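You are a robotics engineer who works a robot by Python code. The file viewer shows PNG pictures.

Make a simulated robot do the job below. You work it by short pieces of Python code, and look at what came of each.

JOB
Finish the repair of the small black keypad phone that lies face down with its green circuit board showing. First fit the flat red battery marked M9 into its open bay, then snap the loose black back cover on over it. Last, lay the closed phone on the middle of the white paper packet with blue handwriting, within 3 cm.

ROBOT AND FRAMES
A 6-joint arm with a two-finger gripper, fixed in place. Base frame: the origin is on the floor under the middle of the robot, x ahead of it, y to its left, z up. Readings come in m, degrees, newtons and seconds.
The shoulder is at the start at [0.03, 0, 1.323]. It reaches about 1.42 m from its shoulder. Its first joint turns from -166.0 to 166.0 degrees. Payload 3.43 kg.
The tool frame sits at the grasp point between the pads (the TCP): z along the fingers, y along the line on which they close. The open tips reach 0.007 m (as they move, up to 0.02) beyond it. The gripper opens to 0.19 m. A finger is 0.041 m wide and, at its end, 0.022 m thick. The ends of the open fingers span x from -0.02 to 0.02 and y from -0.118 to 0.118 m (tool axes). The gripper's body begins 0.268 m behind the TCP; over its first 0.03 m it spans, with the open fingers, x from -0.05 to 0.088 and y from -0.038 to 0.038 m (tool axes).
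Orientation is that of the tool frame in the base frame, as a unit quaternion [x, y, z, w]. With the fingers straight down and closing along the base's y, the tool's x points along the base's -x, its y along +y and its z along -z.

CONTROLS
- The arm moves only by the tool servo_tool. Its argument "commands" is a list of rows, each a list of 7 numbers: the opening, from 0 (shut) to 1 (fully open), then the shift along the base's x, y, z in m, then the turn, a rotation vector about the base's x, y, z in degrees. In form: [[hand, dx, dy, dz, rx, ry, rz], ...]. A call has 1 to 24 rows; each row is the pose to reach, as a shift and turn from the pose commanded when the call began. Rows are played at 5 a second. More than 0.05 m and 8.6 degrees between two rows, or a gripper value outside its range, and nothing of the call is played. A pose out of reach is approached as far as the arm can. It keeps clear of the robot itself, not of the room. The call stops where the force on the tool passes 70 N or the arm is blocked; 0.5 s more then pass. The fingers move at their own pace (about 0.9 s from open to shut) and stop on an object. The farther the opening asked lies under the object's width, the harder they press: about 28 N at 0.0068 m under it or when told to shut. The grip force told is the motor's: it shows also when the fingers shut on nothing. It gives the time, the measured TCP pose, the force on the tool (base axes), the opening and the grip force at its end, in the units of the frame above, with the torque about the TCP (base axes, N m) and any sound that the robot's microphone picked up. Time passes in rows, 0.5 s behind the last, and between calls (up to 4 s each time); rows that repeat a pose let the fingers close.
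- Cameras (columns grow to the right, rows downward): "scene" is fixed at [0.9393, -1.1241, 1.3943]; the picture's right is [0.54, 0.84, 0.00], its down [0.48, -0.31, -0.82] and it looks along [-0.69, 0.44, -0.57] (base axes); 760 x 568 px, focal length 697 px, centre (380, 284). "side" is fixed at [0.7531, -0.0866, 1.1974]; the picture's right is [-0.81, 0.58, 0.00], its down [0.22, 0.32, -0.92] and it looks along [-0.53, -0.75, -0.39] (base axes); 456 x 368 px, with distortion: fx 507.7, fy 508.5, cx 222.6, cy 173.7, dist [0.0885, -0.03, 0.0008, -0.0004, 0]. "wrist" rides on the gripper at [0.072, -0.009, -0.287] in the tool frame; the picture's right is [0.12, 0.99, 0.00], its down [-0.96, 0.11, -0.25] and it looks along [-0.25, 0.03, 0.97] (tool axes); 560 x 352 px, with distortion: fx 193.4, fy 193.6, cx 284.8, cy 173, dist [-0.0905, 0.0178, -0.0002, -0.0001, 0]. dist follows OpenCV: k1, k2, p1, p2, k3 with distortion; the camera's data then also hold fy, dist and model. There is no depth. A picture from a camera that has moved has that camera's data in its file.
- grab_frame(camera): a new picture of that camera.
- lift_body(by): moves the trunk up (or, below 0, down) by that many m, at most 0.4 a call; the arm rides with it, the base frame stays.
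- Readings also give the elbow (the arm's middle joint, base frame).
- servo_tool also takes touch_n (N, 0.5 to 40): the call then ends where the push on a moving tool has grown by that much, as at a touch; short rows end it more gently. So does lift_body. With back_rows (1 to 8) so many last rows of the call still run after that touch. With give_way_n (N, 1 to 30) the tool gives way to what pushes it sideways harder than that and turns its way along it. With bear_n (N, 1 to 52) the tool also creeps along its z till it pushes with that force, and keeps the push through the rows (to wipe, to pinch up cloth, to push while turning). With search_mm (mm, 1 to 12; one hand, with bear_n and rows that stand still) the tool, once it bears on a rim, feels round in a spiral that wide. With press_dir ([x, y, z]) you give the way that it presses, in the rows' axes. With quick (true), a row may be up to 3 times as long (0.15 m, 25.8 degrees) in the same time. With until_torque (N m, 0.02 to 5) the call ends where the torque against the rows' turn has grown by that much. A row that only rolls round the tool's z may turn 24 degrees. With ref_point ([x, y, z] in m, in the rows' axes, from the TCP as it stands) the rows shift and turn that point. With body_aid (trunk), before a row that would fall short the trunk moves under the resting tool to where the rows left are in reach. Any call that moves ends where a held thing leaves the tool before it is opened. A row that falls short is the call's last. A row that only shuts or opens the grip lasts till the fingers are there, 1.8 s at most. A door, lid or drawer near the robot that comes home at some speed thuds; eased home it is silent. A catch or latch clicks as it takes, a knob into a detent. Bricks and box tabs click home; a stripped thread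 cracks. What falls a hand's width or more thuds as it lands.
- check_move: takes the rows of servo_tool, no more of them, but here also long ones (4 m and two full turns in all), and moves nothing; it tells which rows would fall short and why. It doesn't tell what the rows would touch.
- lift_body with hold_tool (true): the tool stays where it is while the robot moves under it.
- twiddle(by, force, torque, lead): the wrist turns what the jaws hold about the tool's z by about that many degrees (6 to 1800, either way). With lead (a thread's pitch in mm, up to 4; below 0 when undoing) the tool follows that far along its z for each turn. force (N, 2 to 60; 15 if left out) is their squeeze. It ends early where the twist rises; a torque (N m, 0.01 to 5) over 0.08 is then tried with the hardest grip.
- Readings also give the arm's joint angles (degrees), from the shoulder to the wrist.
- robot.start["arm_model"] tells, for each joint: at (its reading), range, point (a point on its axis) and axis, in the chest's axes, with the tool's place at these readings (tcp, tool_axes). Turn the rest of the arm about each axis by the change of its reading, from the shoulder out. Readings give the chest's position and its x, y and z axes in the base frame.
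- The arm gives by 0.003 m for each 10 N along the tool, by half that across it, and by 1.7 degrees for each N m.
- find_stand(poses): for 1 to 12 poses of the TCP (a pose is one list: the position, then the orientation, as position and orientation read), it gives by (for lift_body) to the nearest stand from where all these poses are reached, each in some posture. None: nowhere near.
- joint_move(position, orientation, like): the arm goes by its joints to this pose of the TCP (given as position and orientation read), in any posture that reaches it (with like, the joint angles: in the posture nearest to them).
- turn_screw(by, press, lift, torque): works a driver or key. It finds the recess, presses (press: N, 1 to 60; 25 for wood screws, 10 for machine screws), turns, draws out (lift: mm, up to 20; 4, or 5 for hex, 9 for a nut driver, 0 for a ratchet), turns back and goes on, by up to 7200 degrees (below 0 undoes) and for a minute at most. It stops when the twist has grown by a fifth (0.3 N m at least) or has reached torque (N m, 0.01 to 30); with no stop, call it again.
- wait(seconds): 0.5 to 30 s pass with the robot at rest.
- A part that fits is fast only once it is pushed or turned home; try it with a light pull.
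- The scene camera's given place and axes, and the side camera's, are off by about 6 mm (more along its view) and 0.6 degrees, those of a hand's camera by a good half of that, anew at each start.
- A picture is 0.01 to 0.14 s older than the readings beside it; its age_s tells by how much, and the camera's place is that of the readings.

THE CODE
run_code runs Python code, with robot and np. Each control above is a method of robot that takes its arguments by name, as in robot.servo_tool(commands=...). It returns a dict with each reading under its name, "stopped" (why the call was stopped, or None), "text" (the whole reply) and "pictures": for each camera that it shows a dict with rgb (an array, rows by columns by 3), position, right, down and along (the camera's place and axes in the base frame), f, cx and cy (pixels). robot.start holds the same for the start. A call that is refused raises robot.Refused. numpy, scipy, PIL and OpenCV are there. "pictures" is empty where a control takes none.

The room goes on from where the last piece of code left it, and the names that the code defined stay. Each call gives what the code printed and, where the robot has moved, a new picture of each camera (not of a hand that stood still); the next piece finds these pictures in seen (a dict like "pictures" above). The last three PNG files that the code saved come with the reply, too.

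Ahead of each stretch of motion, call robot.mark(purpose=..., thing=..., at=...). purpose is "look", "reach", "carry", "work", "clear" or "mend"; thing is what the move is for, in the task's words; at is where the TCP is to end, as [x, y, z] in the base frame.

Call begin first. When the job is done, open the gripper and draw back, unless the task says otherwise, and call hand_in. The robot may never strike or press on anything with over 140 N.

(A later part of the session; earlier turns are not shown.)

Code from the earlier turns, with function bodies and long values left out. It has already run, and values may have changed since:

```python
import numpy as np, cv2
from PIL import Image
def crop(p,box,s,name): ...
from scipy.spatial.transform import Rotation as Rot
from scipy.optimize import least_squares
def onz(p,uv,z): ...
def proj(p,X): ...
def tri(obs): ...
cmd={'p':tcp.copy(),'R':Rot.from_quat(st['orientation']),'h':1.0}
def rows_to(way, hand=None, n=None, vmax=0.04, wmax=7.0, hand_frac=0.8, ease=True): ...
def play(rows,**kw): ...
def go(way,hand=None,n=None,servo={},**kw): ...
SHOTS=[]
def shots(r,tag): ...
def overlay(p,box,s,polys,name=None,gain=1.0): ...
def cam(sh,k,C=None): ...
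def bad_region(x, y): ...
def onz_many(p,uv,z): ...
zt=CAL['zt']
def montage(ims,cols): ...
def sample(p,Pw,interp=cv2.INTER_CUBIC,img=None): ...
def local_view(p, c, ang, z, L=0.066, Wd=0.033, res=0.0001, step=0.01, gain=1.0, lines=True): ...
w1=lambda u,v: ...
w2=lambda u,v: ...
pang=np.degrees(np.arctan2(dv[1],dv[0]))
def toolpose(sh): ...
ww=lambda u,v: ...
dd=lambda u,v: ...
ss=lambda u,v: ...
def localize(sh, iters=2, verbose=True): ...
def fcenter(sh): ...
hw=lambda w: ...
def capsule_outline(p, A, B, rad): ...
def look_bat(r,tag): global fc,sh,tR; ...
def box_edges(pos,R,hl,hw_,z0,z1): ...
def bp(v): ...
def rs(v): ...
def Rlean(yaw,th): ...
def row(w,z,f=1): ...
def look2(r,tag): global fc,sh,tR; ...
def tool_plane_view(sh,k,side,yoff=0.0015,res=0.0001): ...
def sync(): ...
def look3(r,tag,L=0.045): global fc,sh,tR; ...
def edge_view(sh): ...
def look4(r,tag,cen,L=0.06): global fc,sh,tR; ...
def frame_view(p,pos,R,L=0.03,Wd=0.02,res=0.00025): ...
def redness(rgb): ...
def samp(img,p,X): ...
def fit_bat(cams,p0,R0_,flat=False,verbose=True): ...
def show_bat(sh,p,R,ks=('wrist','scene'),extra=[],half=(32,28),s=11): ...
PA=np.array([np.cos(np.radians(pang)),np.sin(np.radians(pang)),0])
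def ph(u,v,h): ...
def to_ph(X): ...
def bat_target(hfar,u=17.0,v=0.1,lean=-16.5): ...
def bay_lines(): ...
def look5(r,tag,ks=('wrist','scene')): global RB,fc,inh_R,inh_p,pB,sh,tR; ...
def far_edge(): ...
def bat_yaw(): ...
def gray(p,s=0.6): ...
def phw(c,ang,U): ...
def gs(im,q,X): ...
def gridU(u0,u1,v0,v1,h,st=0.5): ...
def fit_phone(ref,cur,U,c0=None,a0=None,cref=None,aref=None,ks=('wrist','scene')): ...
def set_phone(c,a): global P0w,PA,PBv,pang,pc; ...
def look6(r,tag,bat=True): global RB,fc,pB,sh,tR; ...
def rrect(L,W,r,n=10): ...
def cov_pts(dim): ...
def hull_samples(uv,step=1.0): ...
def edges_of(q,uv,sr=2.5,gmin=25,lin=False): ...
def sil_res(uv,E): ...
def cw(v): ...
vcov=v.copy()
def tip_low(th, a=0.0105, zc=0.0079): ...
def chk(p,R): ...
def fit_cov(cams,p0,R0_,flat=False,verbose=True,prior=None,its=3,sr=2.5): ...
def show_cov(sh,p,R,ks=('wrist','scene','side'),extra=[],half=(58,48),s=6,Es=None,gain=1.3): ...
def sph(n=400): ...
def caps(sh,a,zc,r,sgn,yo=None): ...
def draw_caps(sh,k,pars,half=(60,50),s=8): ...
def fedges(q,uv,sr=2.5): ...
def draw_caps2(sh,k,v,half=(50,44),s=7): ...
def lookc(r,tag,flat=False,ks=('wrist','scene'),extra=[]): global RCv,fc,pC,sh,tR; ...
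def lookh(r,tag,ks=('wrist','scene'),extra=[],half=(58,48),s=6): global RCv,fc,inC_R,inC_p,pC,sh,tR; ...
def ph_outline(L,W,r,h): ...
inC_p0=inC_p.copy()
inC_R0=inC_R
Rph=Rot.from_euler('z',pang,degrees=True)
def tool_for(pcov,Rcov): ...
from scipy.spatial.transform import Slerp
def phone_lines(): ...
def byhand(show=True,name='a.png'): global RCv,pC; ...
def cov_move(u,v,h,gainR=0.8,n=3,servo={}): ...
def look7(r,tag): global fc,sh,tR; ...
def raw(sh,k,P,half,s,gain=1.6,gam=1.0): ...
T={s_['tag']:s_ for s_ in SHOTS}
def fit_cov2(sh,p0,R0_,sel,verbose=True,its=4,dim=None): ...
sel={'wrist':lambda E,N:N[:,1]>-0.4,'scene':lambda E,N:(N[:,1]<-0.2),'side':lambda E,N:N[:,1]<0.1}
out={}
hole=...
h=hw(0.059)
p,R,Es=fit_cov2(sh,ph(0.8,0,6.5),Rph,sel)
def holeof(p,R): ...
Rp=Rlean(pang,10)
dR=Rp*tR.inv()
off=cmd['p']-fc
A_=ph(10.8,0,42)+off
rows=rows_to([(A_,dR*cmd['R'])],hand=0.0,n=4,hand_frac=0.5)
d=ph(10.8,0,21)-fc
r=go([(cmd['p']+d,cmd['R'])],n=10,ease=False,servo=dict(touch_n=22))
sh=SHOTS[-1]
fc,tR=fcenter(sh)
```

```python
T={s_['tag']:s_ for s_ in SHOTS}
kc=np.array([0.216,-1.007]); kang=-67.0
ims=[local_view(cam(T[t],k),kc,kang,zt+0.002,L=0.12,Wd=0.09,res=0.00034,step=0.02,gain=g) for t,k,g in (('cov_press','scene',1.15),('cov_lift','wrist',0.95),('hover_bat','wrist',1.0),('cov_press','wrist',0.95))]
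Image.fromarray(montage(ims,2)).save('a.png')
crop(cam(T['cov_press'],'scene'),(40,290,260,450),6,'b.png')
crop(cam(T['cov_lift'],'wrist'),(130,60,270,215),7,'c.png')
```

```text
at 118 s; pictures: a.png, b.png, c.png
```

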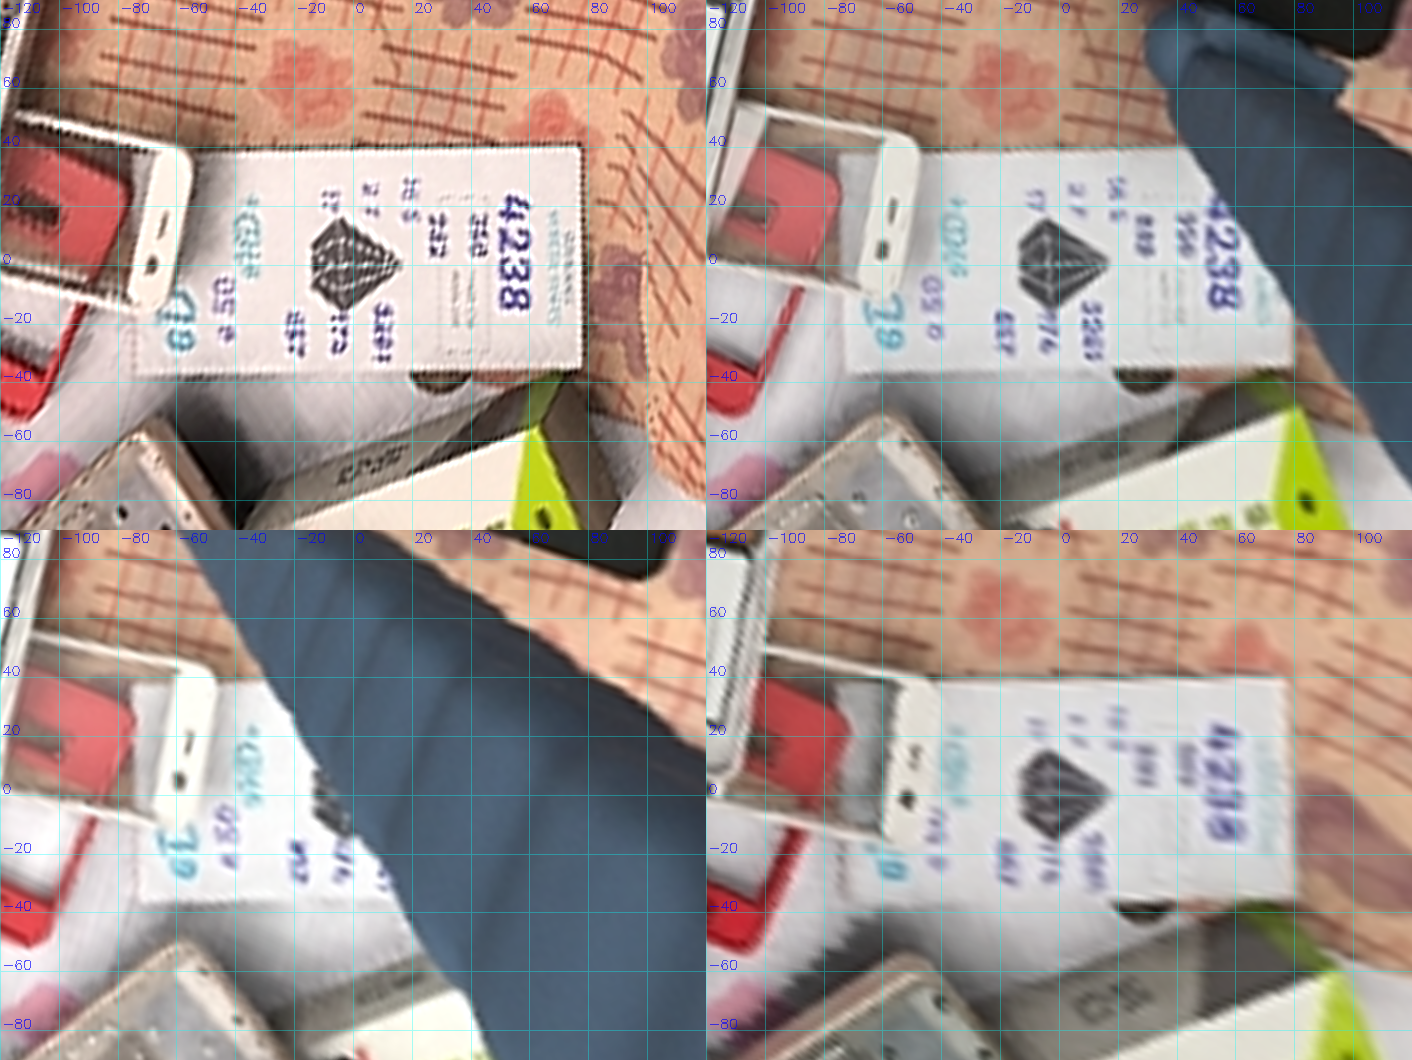

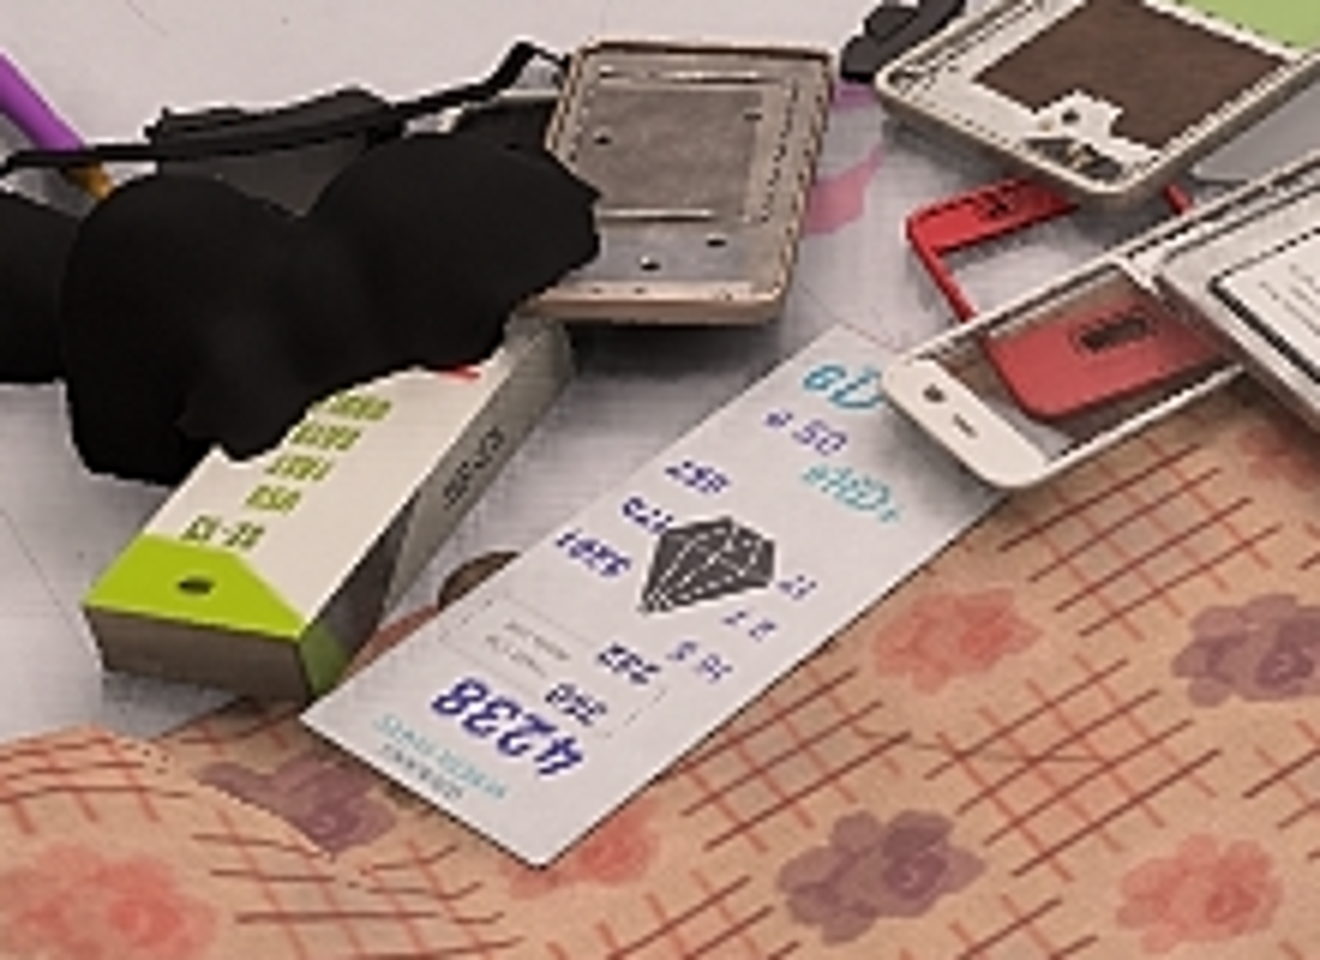

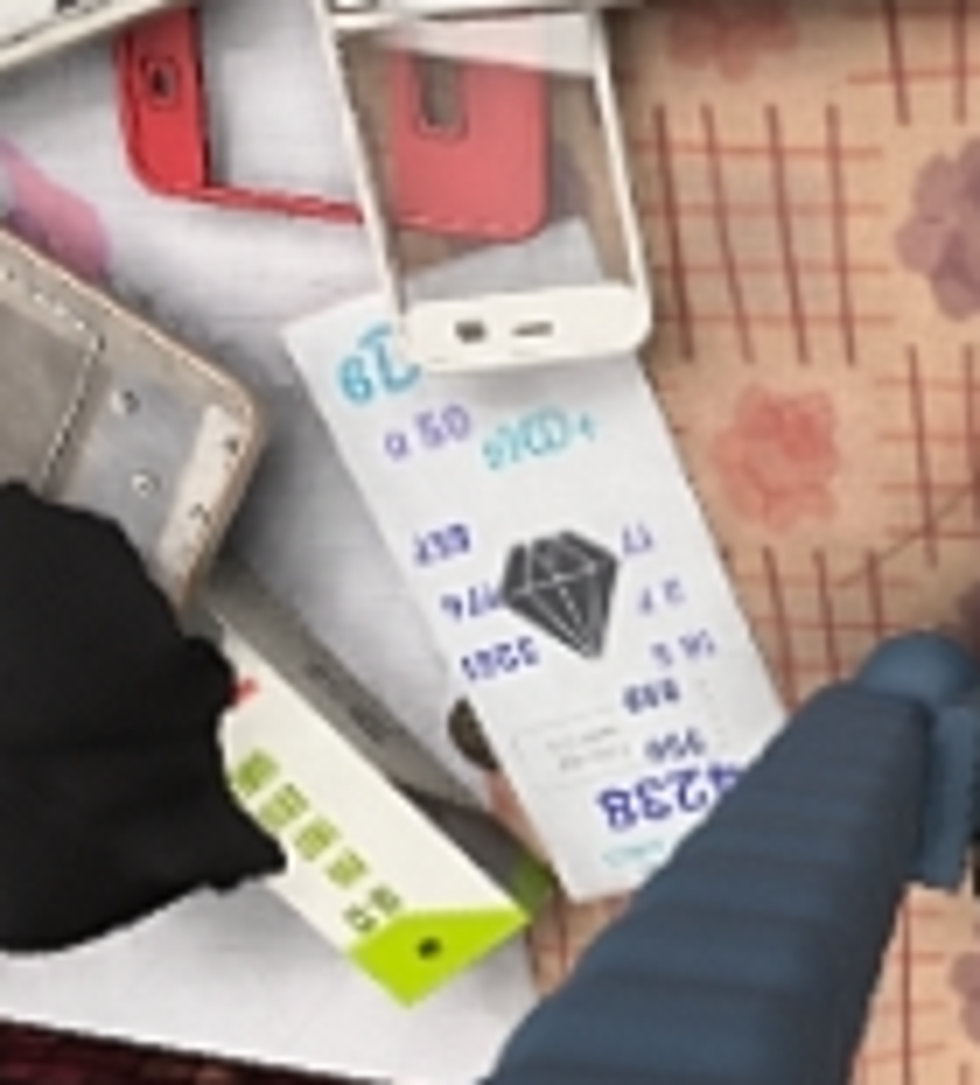

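```python
KA=np.array([np.cos(np.radians(kang)),np.sin(np.radians(kang)),0]); KB=np.array([-KA[1],KA[0],0]); K0=np.array([kc[0],kc[1],zt])
def to_k(X):
    X=np.atleast_2d(X)-K0; return np.round(np.c_[X@KA,X@KB,X[:,2]]*1000,1)
def kw(u,v,h): return K0+(u*KA+v*KB+np.array([0,0,h]))/1000
qs=cam(T['cov_press'],'scene'); qw=cam(T['cov_lift'],'wrist')
S_=lambda x,y:np.array([40+x/6,290+y/6]); W_=lambda x,y:np.array([130+x/7,60+y/7])
pts={'box top corner':((302,638),(528,920)),'box top far corner':((85,607),(408,1003)),'box bottom corner':((312,700),(552,880)),'box red mark':((477,375),(255,688)),
     'pk near-left':((838,323),(283,330)),'pk far-left':((300,718),(572,903)),'diamond tip':((645,610),(597,660)),'frame cam':((935,395),(470,331)),'frame slot':((965,428),(533,330)),
     'bag tip':((597,195),(25,485)),'gold corner':((772,297),(262,410)),'bag low':((235,460),(287,862))}
for n,(a,b) in pts.items():
    X,e=tri([(qs,S_(*a)),(qw,W_(*b))]); print(n,to_k(X),e)
for n,a,h in (('pk far-right',(538,868),2),('box bottom near',(575,372),0),('box bottom corner',(312,700),0),('frame corner R',(1040,478),12),('frame end R',(1000,490),12),('frame end L',(880,385),12)):
    print(n,to_k(onz(qs,S_(*a),zt+h/1000)))
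def fbox(sh,x0,x1,y0,y1,z0,z1,sg):
    f,R=fcenter(sh); P=np.array([[x,sg*(sh['w']*500+y),z] for z in (z0,z1) for x,y in ((x0,y0),(x1,y0),(x1,y1),(x0,y1))])/1000
    return f+R.apply(P)
ims=[]
for t,k in (('cov_rel','scene'),('cov_rel','side'),('cov_hover','scene'),('cov_hover','side')):
    s_=T[t]; q=cam(s_,k); f,R=fcenter(s_); u,w=np.round(proj(q,f)[0]).astype(int); hf=(64,50) if k=='scene' else (48,38); box=(u-hf[0],w-hf[1],u+hf[0],w+hf[1]); polys=[]
    for sg in (1,-1):
        X=fbox(s_,-21,21,12,38,-50,12,sg); polys+=[(X[:4],(255,255,0),True),(X[4:],(255,255,0),True)]+[(X[[i,i+4]],(255,255,0),False) for i in range(4)]
    ims.append(overlay(q,box,6 if k=='scene' else 8,polys,None,1.6))
Image.fromarray(montage(ims,2)).save('a.png')
```

```text
box top corner [[ 71.7 -35.6  20.3]] [array([-0.5, -0.3]), array([ 0.3, -0.3])]
box top far corner [[ 90.2 -82.3  18.4]] [array([0., 0.]), array([-0.,  0.])]
box bottom corner [[ 72.4 -37.7   1.2]] [array([0.1, 0. ]), array([-0.,  0.])]
box red mark [[ -2.4 -71.2  21.4]] [array([-0.1, -0.1]), array([ 0.1, -0.1])]
pk near-left [[-71.8 -34.4   4.9]] [array([0.2, 0.1]), array([-0.1,  0.1])]
pk far-left [[ 78.5 -33.2   4. ]] [array([-0.3, -0.2]), array([ 0.2, -0.2])]
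diamond tip [[16.9  1.7  3.8]] [array([0., 0.]), array([-0.,  0.])]
frame cam [[-60.7  10.2  12.6]] [array([-0., -0.]), array([ 0., -0.])]
frame slot [[-57.3  22.8  11.5]] [array([-0.1, -0. ]), array([ 0.1, -0.1])]
bag tip [[-59.3 -97.5  23.1]] [array([0.2, 0.2]), array([-0.2,  0.2])]
gold corner [[-58.4 -37.5  20.2]] [array([0.4, 0.2]), array([-0.3,  0.3])]
bag low [[ 43.9 -93.7  18.1]] [array([0.7, 0.7]), array([-0.6,  0.5])]
pk far-right [[77.5 40.   2. ]]
box bottom near [[-29.4 -77.2   0. ]]
box bottom corner [[ 71.8 -39.1   0. ]]
frame corner R [[-54.4  49.3  12. ]]
frame end R [[-46.7  44.8  12. ]]
frame end L [[-56.6  -3.1  12. ]]
at 118 s; pictures: a.png
```

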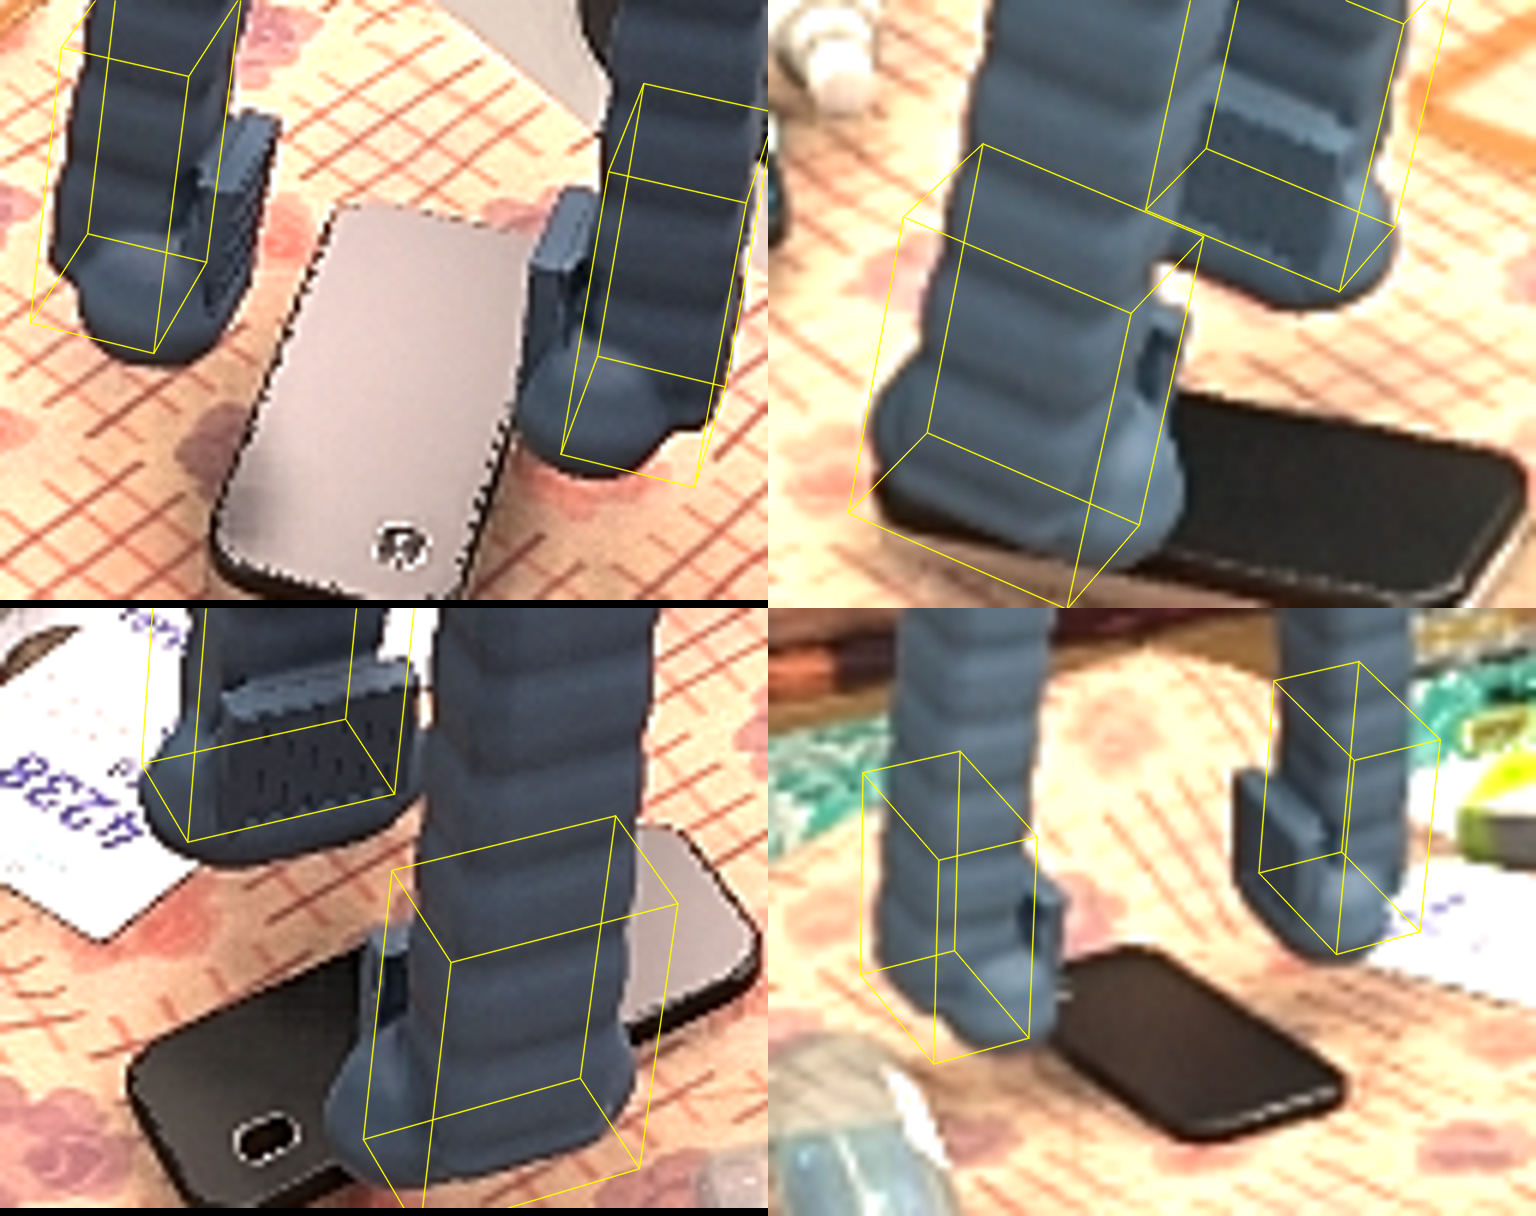

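```python
g0=cmd['p'].copy(); d=ph(10.6,0.2,22.8)-fc; print(d)
d[2]-=0.0005
robot.mark(purpose="reach",thing="closed black keypad phone",at=[float(x) for x in ph(10.6,0.2,22.8)])
H=hw(0.064)
zs=[0.004,0.008,0.009,0.008,0.003,-0.004,d[2]+0.003,d[2]]
hs=[0,hw(0.02),hw(0.05),H,H,H,H,H]
fr=np.linspace(0.1,1,8)
rows=[[float(h),float(d[0]*f),float(d[1]*f),float(z),0,0,0] for h,z,f in zip(hs,zs,fr)]
r=play(rows)
shots(r,'ph_open'); sh=SHOTS[-1]; localize(sh); fc,tR=fcenter(sh); print('fc',to_ph(fc),tR.as_euler('xyz',degrees=True))
p,R,Es=fit_cov2(sh,ph(0.8,0,6.0),Rph,sel)
Image.fromarray(montage(show_cov(sh,p,R,Es=Es,extra=phone_lines()+[(holeof(p,R),(255,0,255),True)],half=(50,48),s=7,gain=1.4),2)).save('a.png')
```

```text
[-0.00066567  0.00056381 -0.01207856]
time: 119.5
position: [0.4822, -0.6858, 0.7825]
orientation: [0.447, 0.89, -0.041, 0.079]
force: [-0.9, -0.5, 3.8]
ft_torque: [0.13, -0.05, 0.04]
grip_width: 0.0635
grip_force: 0.0
joint angles: [56.9, 61.0, 0.0, 93.4, 2.0, 15.3, -5.4]
elbow: [0.3174, -0.435, 1.5619]
joints allow a turn about the tool's z of: [180.0, -160.0]
trunk travel left (down, up): [-0.3, 0.14]
chest position: [0.0012, 0.0003, 1.321]
chest axes: [[1.0, 0.0, -0.0005], [0.0, 1.0, 0.0], [0.0005, 0.0, 1.0]]
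cmd [ 0.4833 -0.6883  0.7842] n rows 8
ph_open 314 rms 0.126 [ 0.6  0.5 -0.2 -1.9 -1.2  0.2]
fc [[ 8.2  0.5 20.6]] [-179.81254304   10.32779065  126.6326321 ]
ph_open [[1.  0.8 6.6]] [ 1.4 -0.2 -0.1] rms 0.534 [141, 85, 38]
at 120 s; pictures: scene, wrist, side, a.png
```

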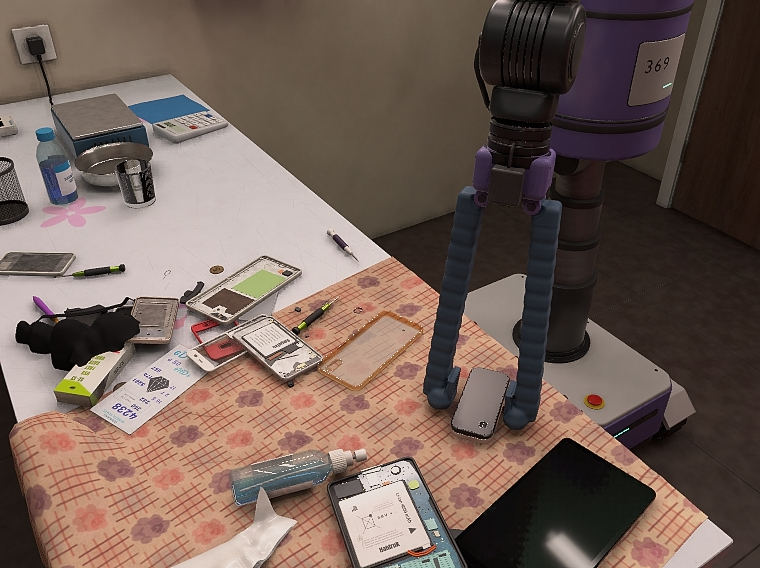

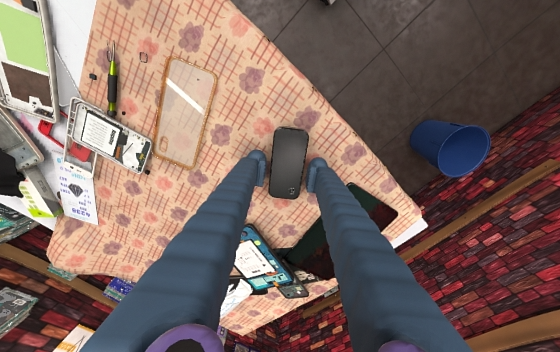

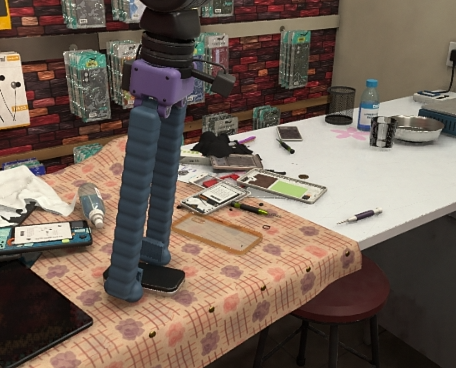

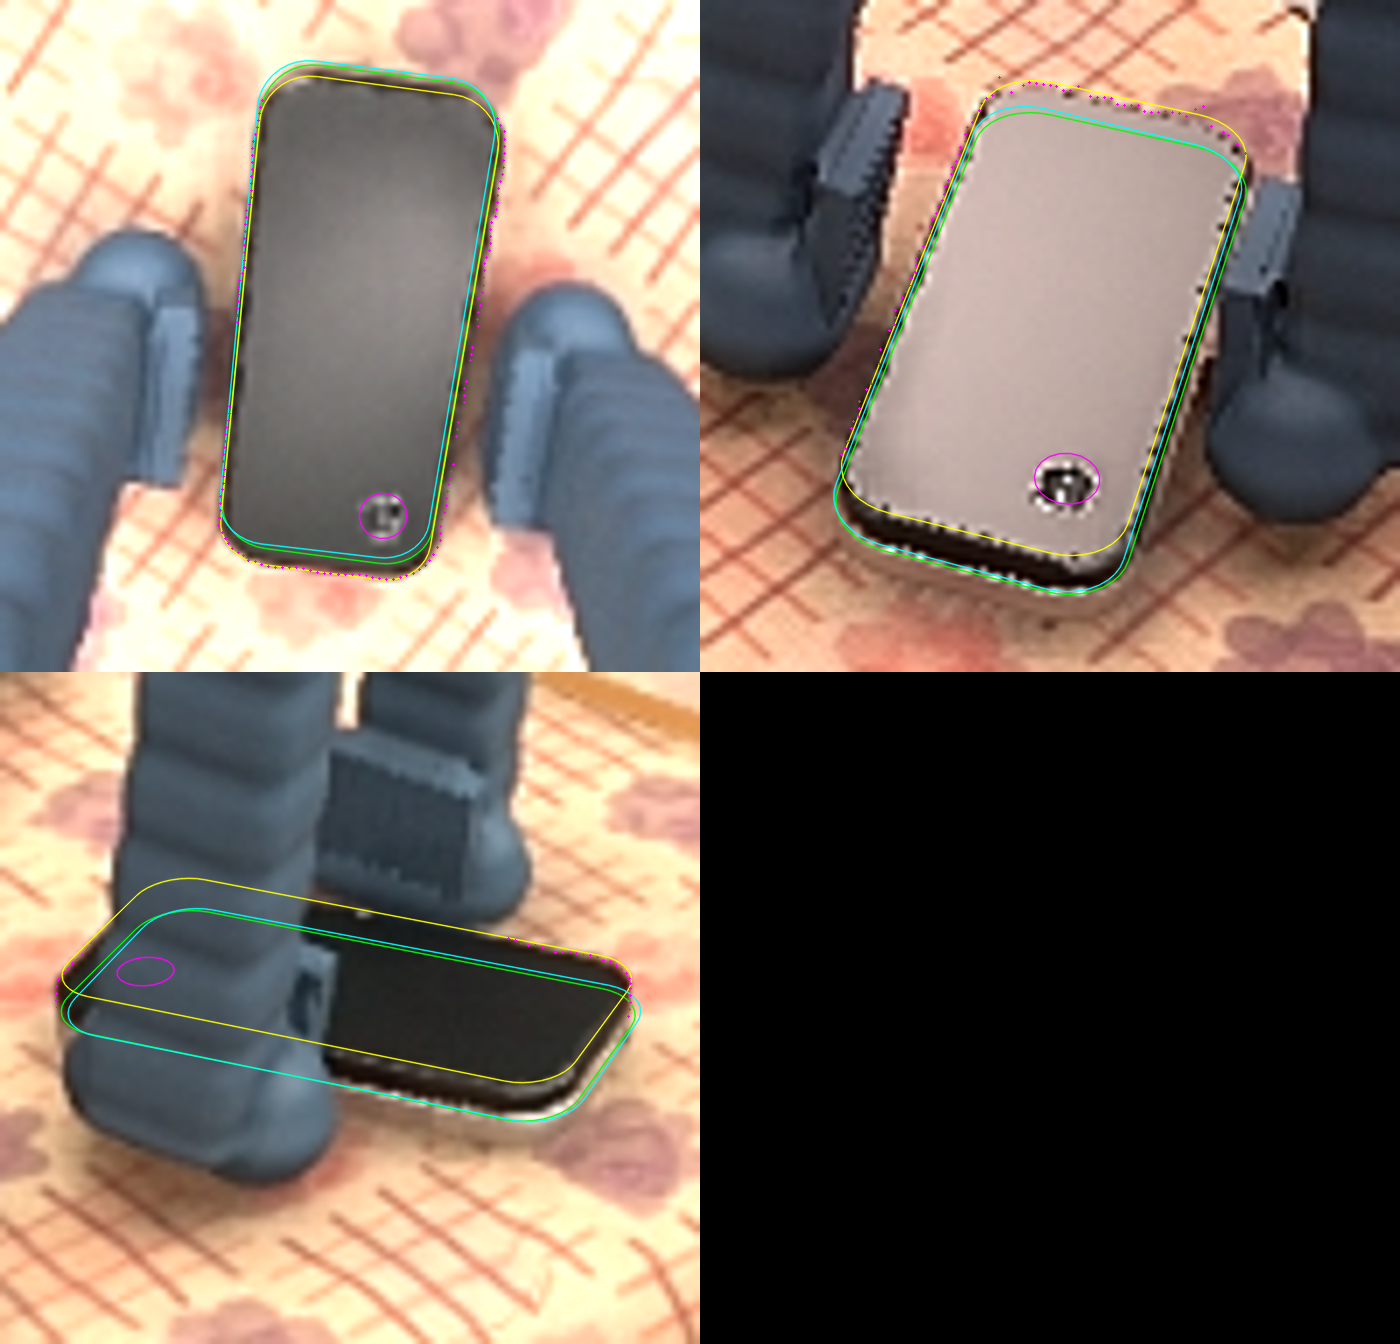

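```python
d=(1.2*PA+np.array([0,0,2.8]))/1000
rows=[[hw(w),*map(float,d*f),0,0,0] for w,f in ((0.058,0.7),(0.052,1),(0.0475,1),(0.0435,1),(0.0435,1))]
r=play(rows)
shots(r,'ph_grip'); sh=SHOTS[-1]; localize(sh); fc,tR=fcenter(sh); print('fc',to_ph(fc),tR.as_euler('xyz',degrees=True))
p,R,Es=fit_cov2(sh,ph(0.8,0,6.0),Rph,sel)
Image.fromarray(montage(show_cov(sh,p,R,Es=Es,extra=phone_lines()+[(holeof(p,R),(255,0,255),True)],half=(50,48),s=7,gain=1.4),2)).save('a.png')
```

```text
time: 121.3
position: [0.4837, -0.6862, 0.7846]
orientation: [0.445, 0.891, -0.04, 0.079]
force: [0.8, -0.4, -0.8]
mean force: [-0.08, 0.01, 0.11]
ft_torque: [-0.06, -0.01, 0.03]
grip_width: 0.0518
grip_force: 26.9
joint angles: [56.9, 60.9, 0.0, 93.1, 2.0, 15.8, -5.5]
elbow: [0.3146, -0.4354, 1.5603]
joints allow a turn about the tool's z of: [180.0, -160.0]
trunk travel left (down, up): [-0.3, 0.14]
chest position: [0.0014, 0.0003, 1.321]
chest axes: [[1.0, 0.0, -0.0007], [0.0, 1.0, 0.0001], [0.0007, -0.0001, 1.0]]
cmd [ 0.484  -0.6893  0.787 ] n rows 5
ph_grip 319 rms 0.138 [ 0.7  1.5 -0.4 -0.6  1.4  0.3]
fc [[ 9.6  0.9 22.6]] [-179.83397388   10.18524019  126.72647235]
ph_grip [[2.2 0.9 7.1]] [ 1.5  0.7 -0.2] rms 0.504 [94, 54, 40]
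at 121 s; pictures: scene, wrist, side, a.png
```

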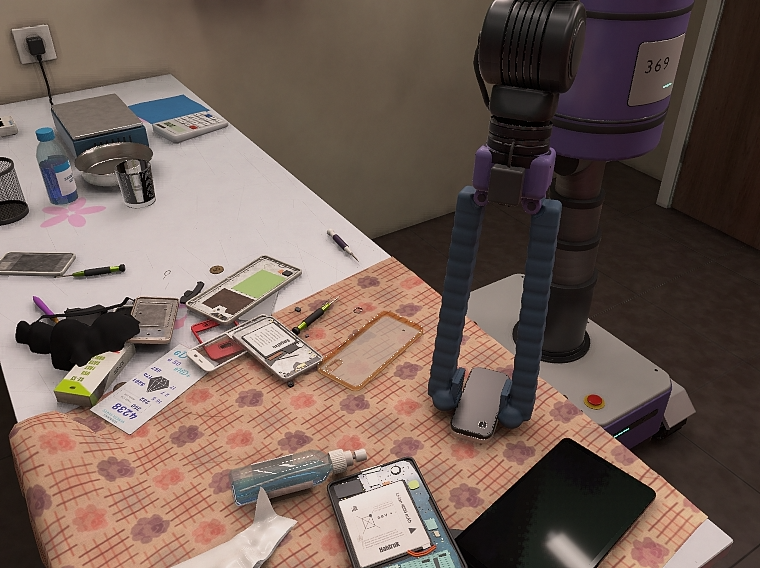

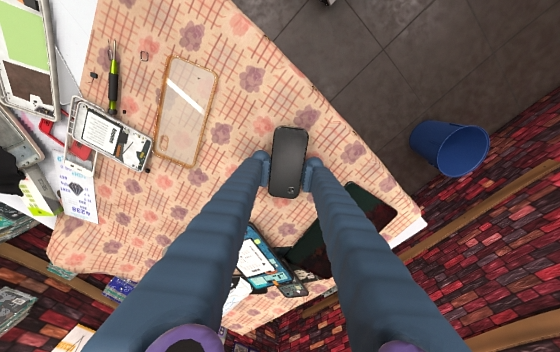

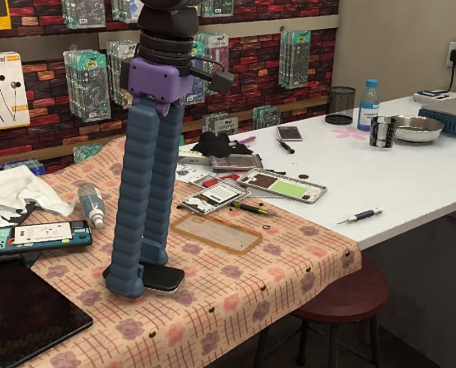

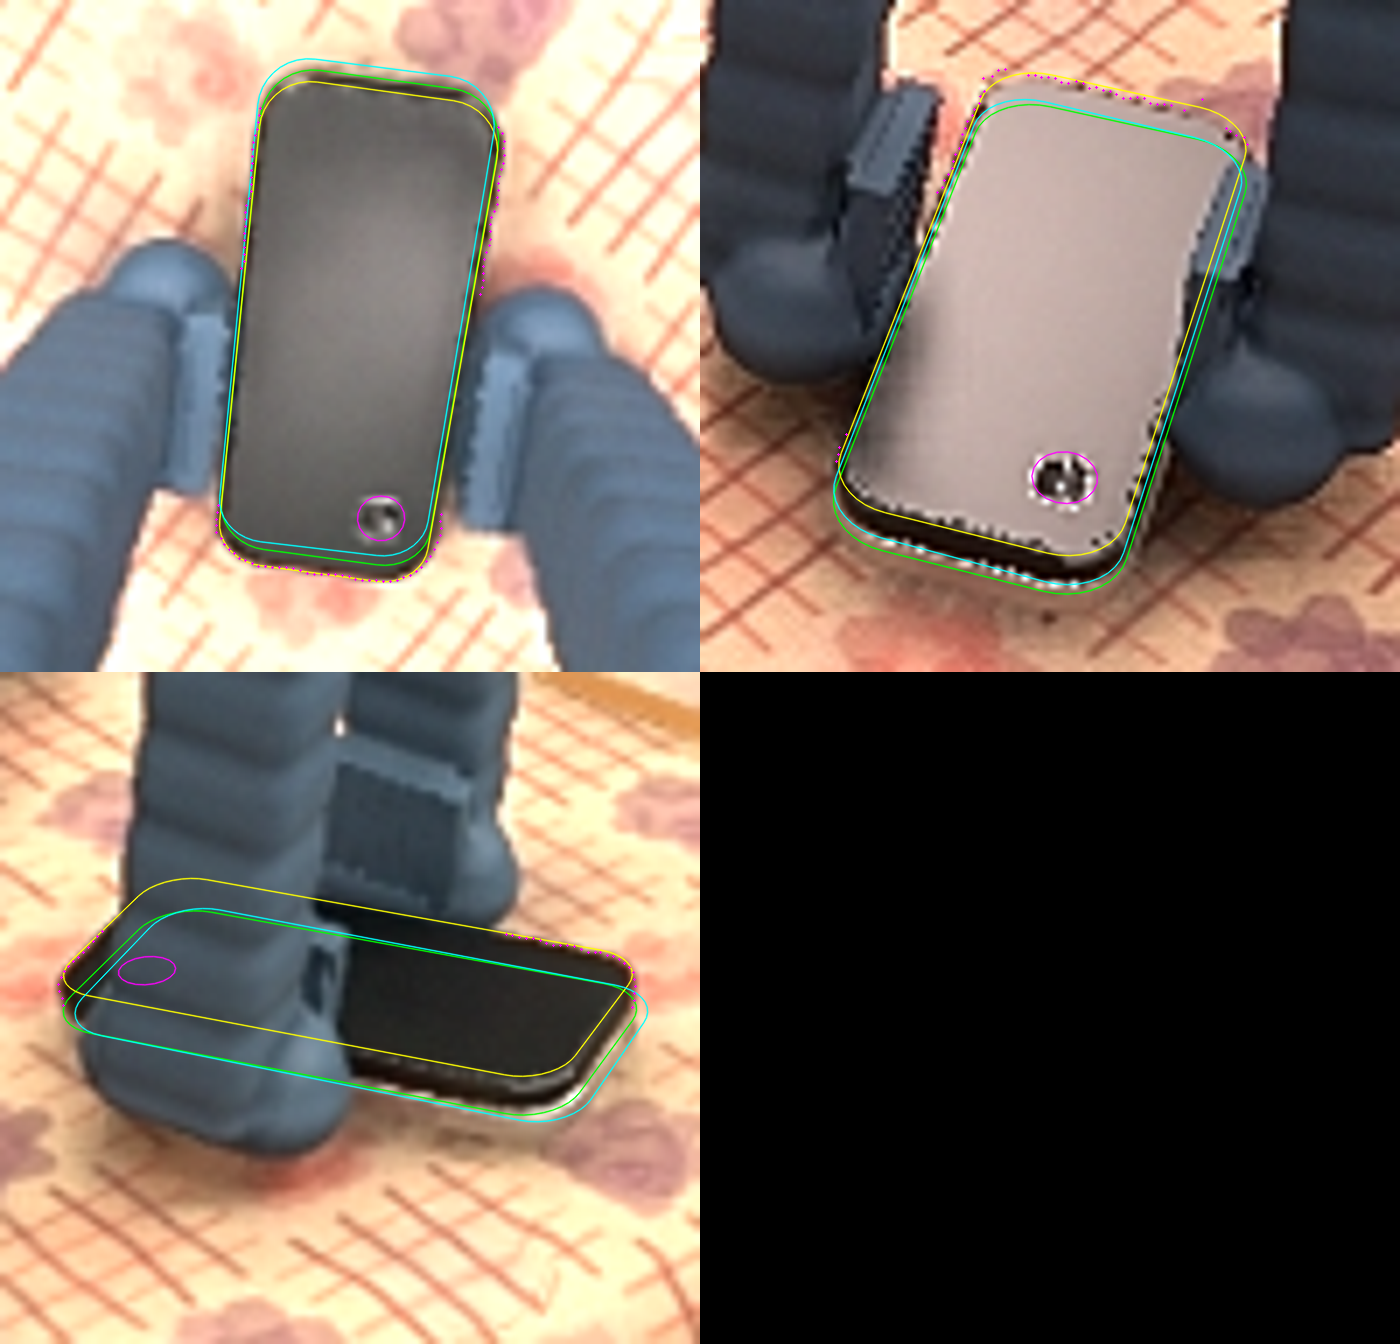

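```python
Rk=Rot.from_euler('z',kang+0.5,degrees=True)
fg,Rg=fc.copy(),tR
pP=ph(1.8,0.6,0.6); RP=Rph*Rot.from_euler('y',0.5,degrees=True)      # phone's underside centre at the grip
inP_p=Rg.inv().apply(pP-fg); inP_R=Rg.inv()*RP
Rk_tool=Rk*inP_R.inv(); ft=kw(14,13,4)-Rk_tool.apply(inP_p); print(ft,Rk_tool.as_euler('xyz',degrees=True))
robot.mark(purpose="carry",thing="closed black keypad phone",at=[float(x) for x in ft])
r=go([(cmd['p']+[0,0,0.014],cmd['R'])],n=4)
def show_phone(sh,p,R,ks=('wrist','scene','side'),half=(50,48),s=7,gain=1.4,extra=[]):
    o=rrect(117,50.6,11); ims=[]
    L=[(p+R.apply(np.c_[o,np.full(len(o),h)]/1000),col,True) for h,col in ((0,(0,255,0)),(6.5,(0,255,255)),(14.3,(255,255,0)))]
    hole=holeof(p+R.apply([0,0,0.0058]),R)
    for k in ks:
        q=cam(sh,k); u,v=np.round(proj(q,p+R.apply([0,0,0.007]))[0]).astype(int)
        ims.append(overlay(q,(u-half[0],v-half[1],u+half[0],v+half[1]),s,L+[(hole,(255,0,255),True)]+extra,None,gain))
    return ims
shots(r,'ph_lift'); sh=SHOTS[-1]; localize(sh); fc,tR=fcenter(sh); print('fc',to_ph(fc),tR.as_euler('xyz',degrees=True))
ims=show_phone(sh,fc+tR.apply(inP_p),tR*inP_R); ims.append(raw(sh,'side',fc-[0,0,0.012],(50,48),7,1.3,0.8)[0])
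Image.fromarray(montage(ims,2)).save('a.png')
```

```text
[ 0.23674399 -1.02168858  0.78744261] [-179.83254144   10.6852382   113.66156072]
time: 122.7
position: [0.4823, -0.6869, 0.7989]
orientation: [0.445, 0.891, -0.04, 0.078]
force: [0.5, -1.1, -1.2]
ft_torque: [-0.02, 0.0, -0.01]
grip_width: 0.0518
grip_force: 26.8
joint angles: [56.9, 59.7, 0.0, 93.4, 1.9, 16.8, -5.4]
elbow: [0.3125, -0.4316, 1.5707]
joints allow a turn about the tool's z of: [180.0, -160.0]
trunk travel left (down, up): [-0.3, 0.14]
chest position: [0.0015, 0.0001, 1.321]
chest axes: [[1.0, 0.0, -0.0007], [0.0, 1.0, 0.0002], [0.0007, -0.0002, 1.0]]
cmd [ 0.484  -0.6893  0.801 ] n rows 4
ph_lift 321 rms 0.128 [ 0.7  0.1  1.3 -1.  -0.3 -0.1]
fc [[10.  1. 37.]] [-179.84933532   10.10143628  126.71807038]
at 123 s; pictures: scene, wrist, side, a.png
```

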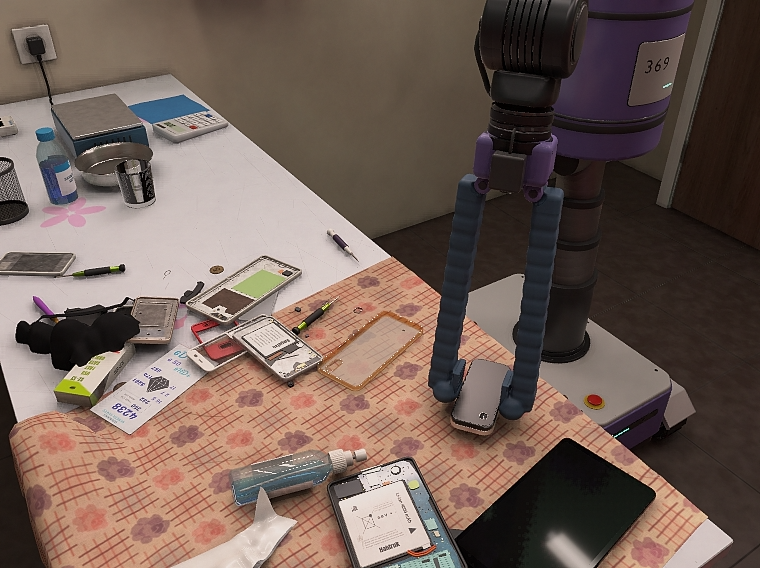

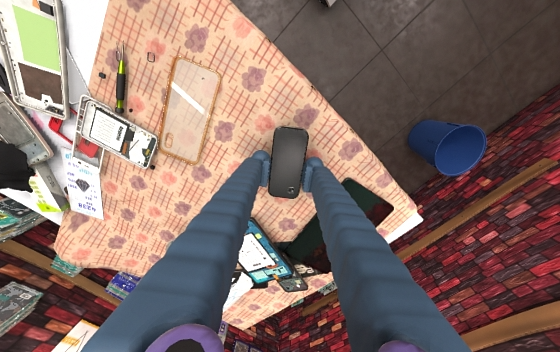

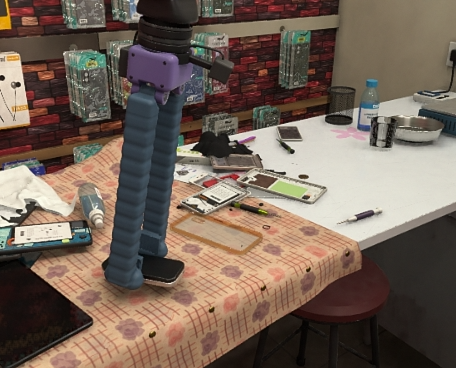

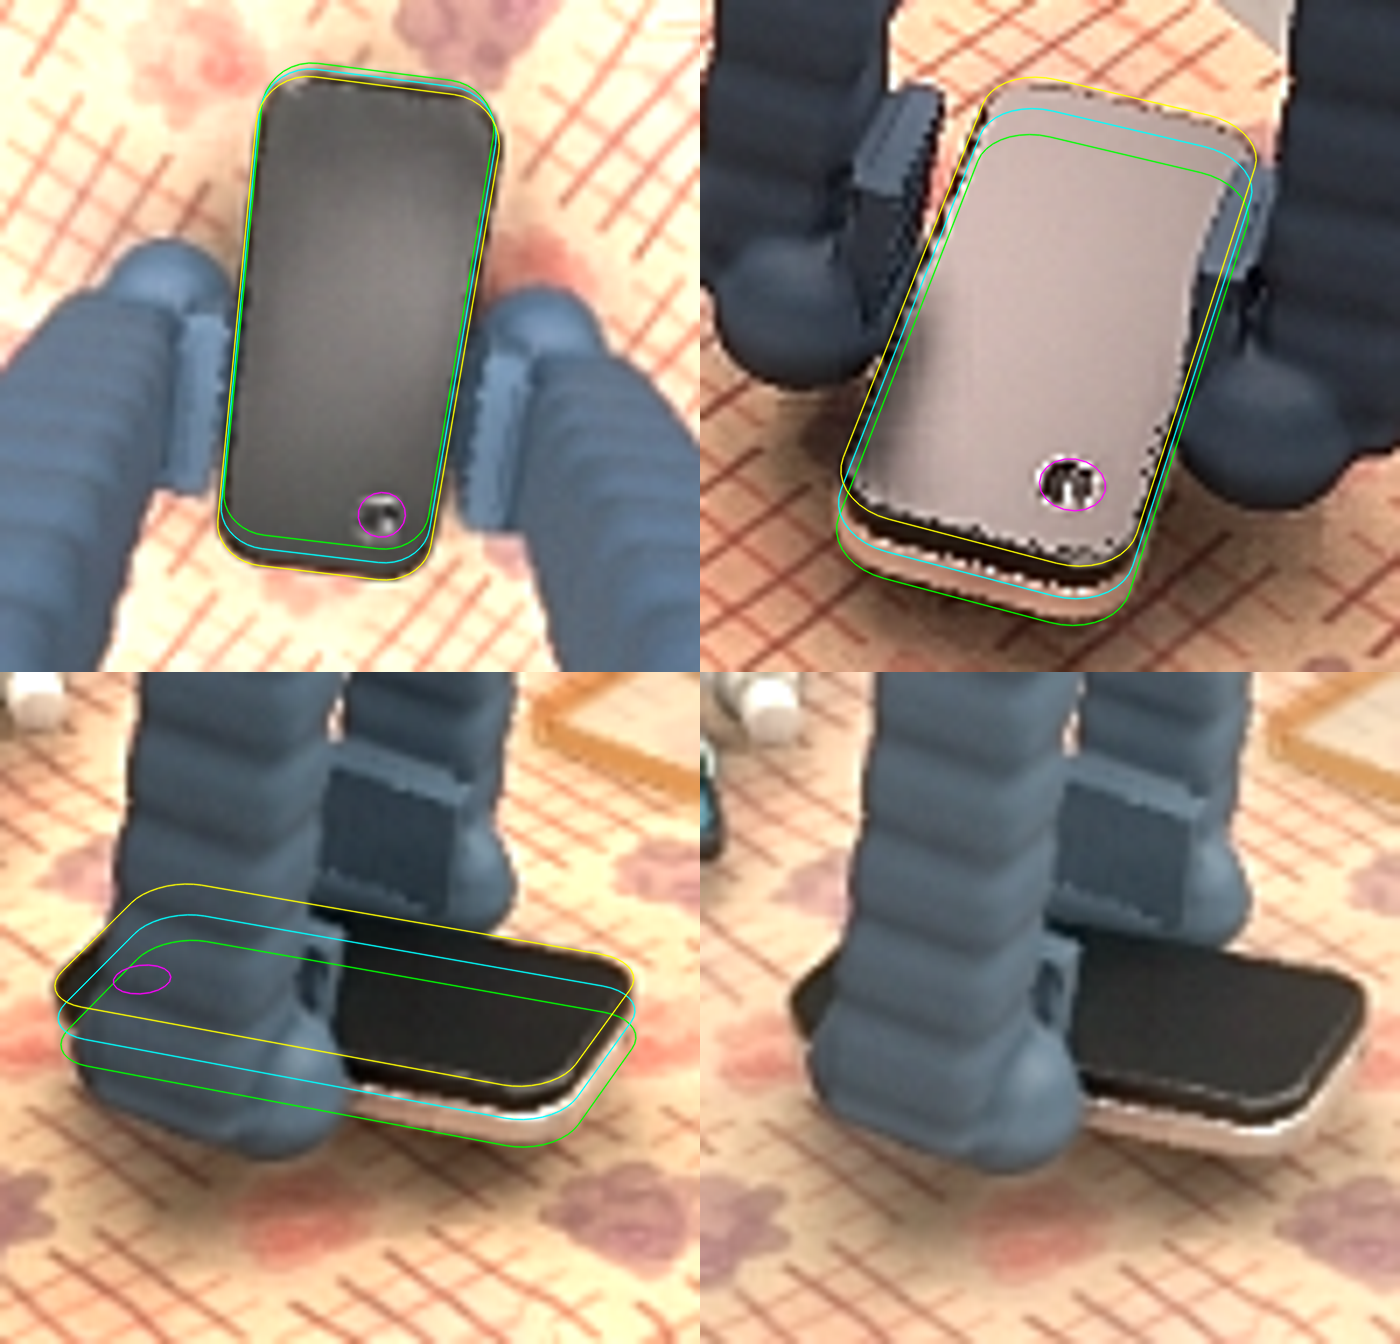

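```python
RP=Rph*Rot.from_euler('y',0.1,degrees=True); inP_R=Rg.inv()*RP
Rk_tool=Rk*inP_R.inv(); ft=kw(14,13,4)-Rk_tool.apply(inP_p)
off=cmd['p']-fc; off*=0.5
sl=Slerp([0,1],Rot.concatenate([cmd['R'],(Rk_tool*tR.inv())*cmd['R']]))
way=[(cmd['p']+[-0.005,-0.008,0.028],sl(0.03)),(np.array([0.425,-0.775,0.858]),sl(0.3)),(np.array([0.28,-0.98,0.852]),sl(0.92)),(ft+off+[0.005,0.003,0.04],sl(1)),(ft+off+[0,0,0.024],sl(1))]
rows=rows_to(way,vmax=0.034)
print(robot.check_move(commands=rows)['text'],len(rows))
r=play(rows)
def look8(r,tag):
    global sh,fc,tR,pP,RP
    shots(r,tag); sh=SHOTS[-1]; localize(sh); fc,tR=fcenter(sh); pP=fc+tR.apply(inP_p); RP=tR*inP_R
    print('fc',to_k(fc),'phone',to_k(pP),np.round((Rk.inv()*RP).as_euler('xyz',degrees=True),2))
    ims=show_phone(sh,pP,RP,half=(70,60),s=5,gain=1.1); Image.fromarray(montage(ims,2)).save('a.png')
look8(r,'pk_hover')
```

```text
every row is in reach 21
time: 127.4
position: [0.2367, -1.0193, 0.8089]
orientation: [0.543, 0.835, -0.053, 0.076]
force: [-0.6, -0.1, -1.1]
ft_torque: [-0.01, 0.01, 0.02]
grip_width: 0.0518
grip_force: 26.8
joint angles: [79.4, 78.8, 0.0, 40.3, 2.6, 50.5, -14.7]
elbow: [0.1351, -0.5581, 1.3893]
joints allow a turn about the tool's z of: [180.0, -150.0]
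trunk travel left (down, up): [-0.3, 0.14]
chest position: [0.001, -0.0002, 1.321]
chest axes: [[1.0, 0.0, -0.0004], [0.0, 1.0, 0.0004], [0.0004, -0.0004, 1.0]]
cmd [ 0.2377 -1.0228  0.8127] n rows 21
pk_hover 260 rms 0.087 [ 0.9 -2.2  0.2 -1.6 -0.5  1.3]
fc [[17.5 11.  48.5]] phone [[ 9.9 10.5 26.4]] [-0.32 -0.38  0.1 ]
at 127 s; pictures: scene, wrist, side, a.png
```

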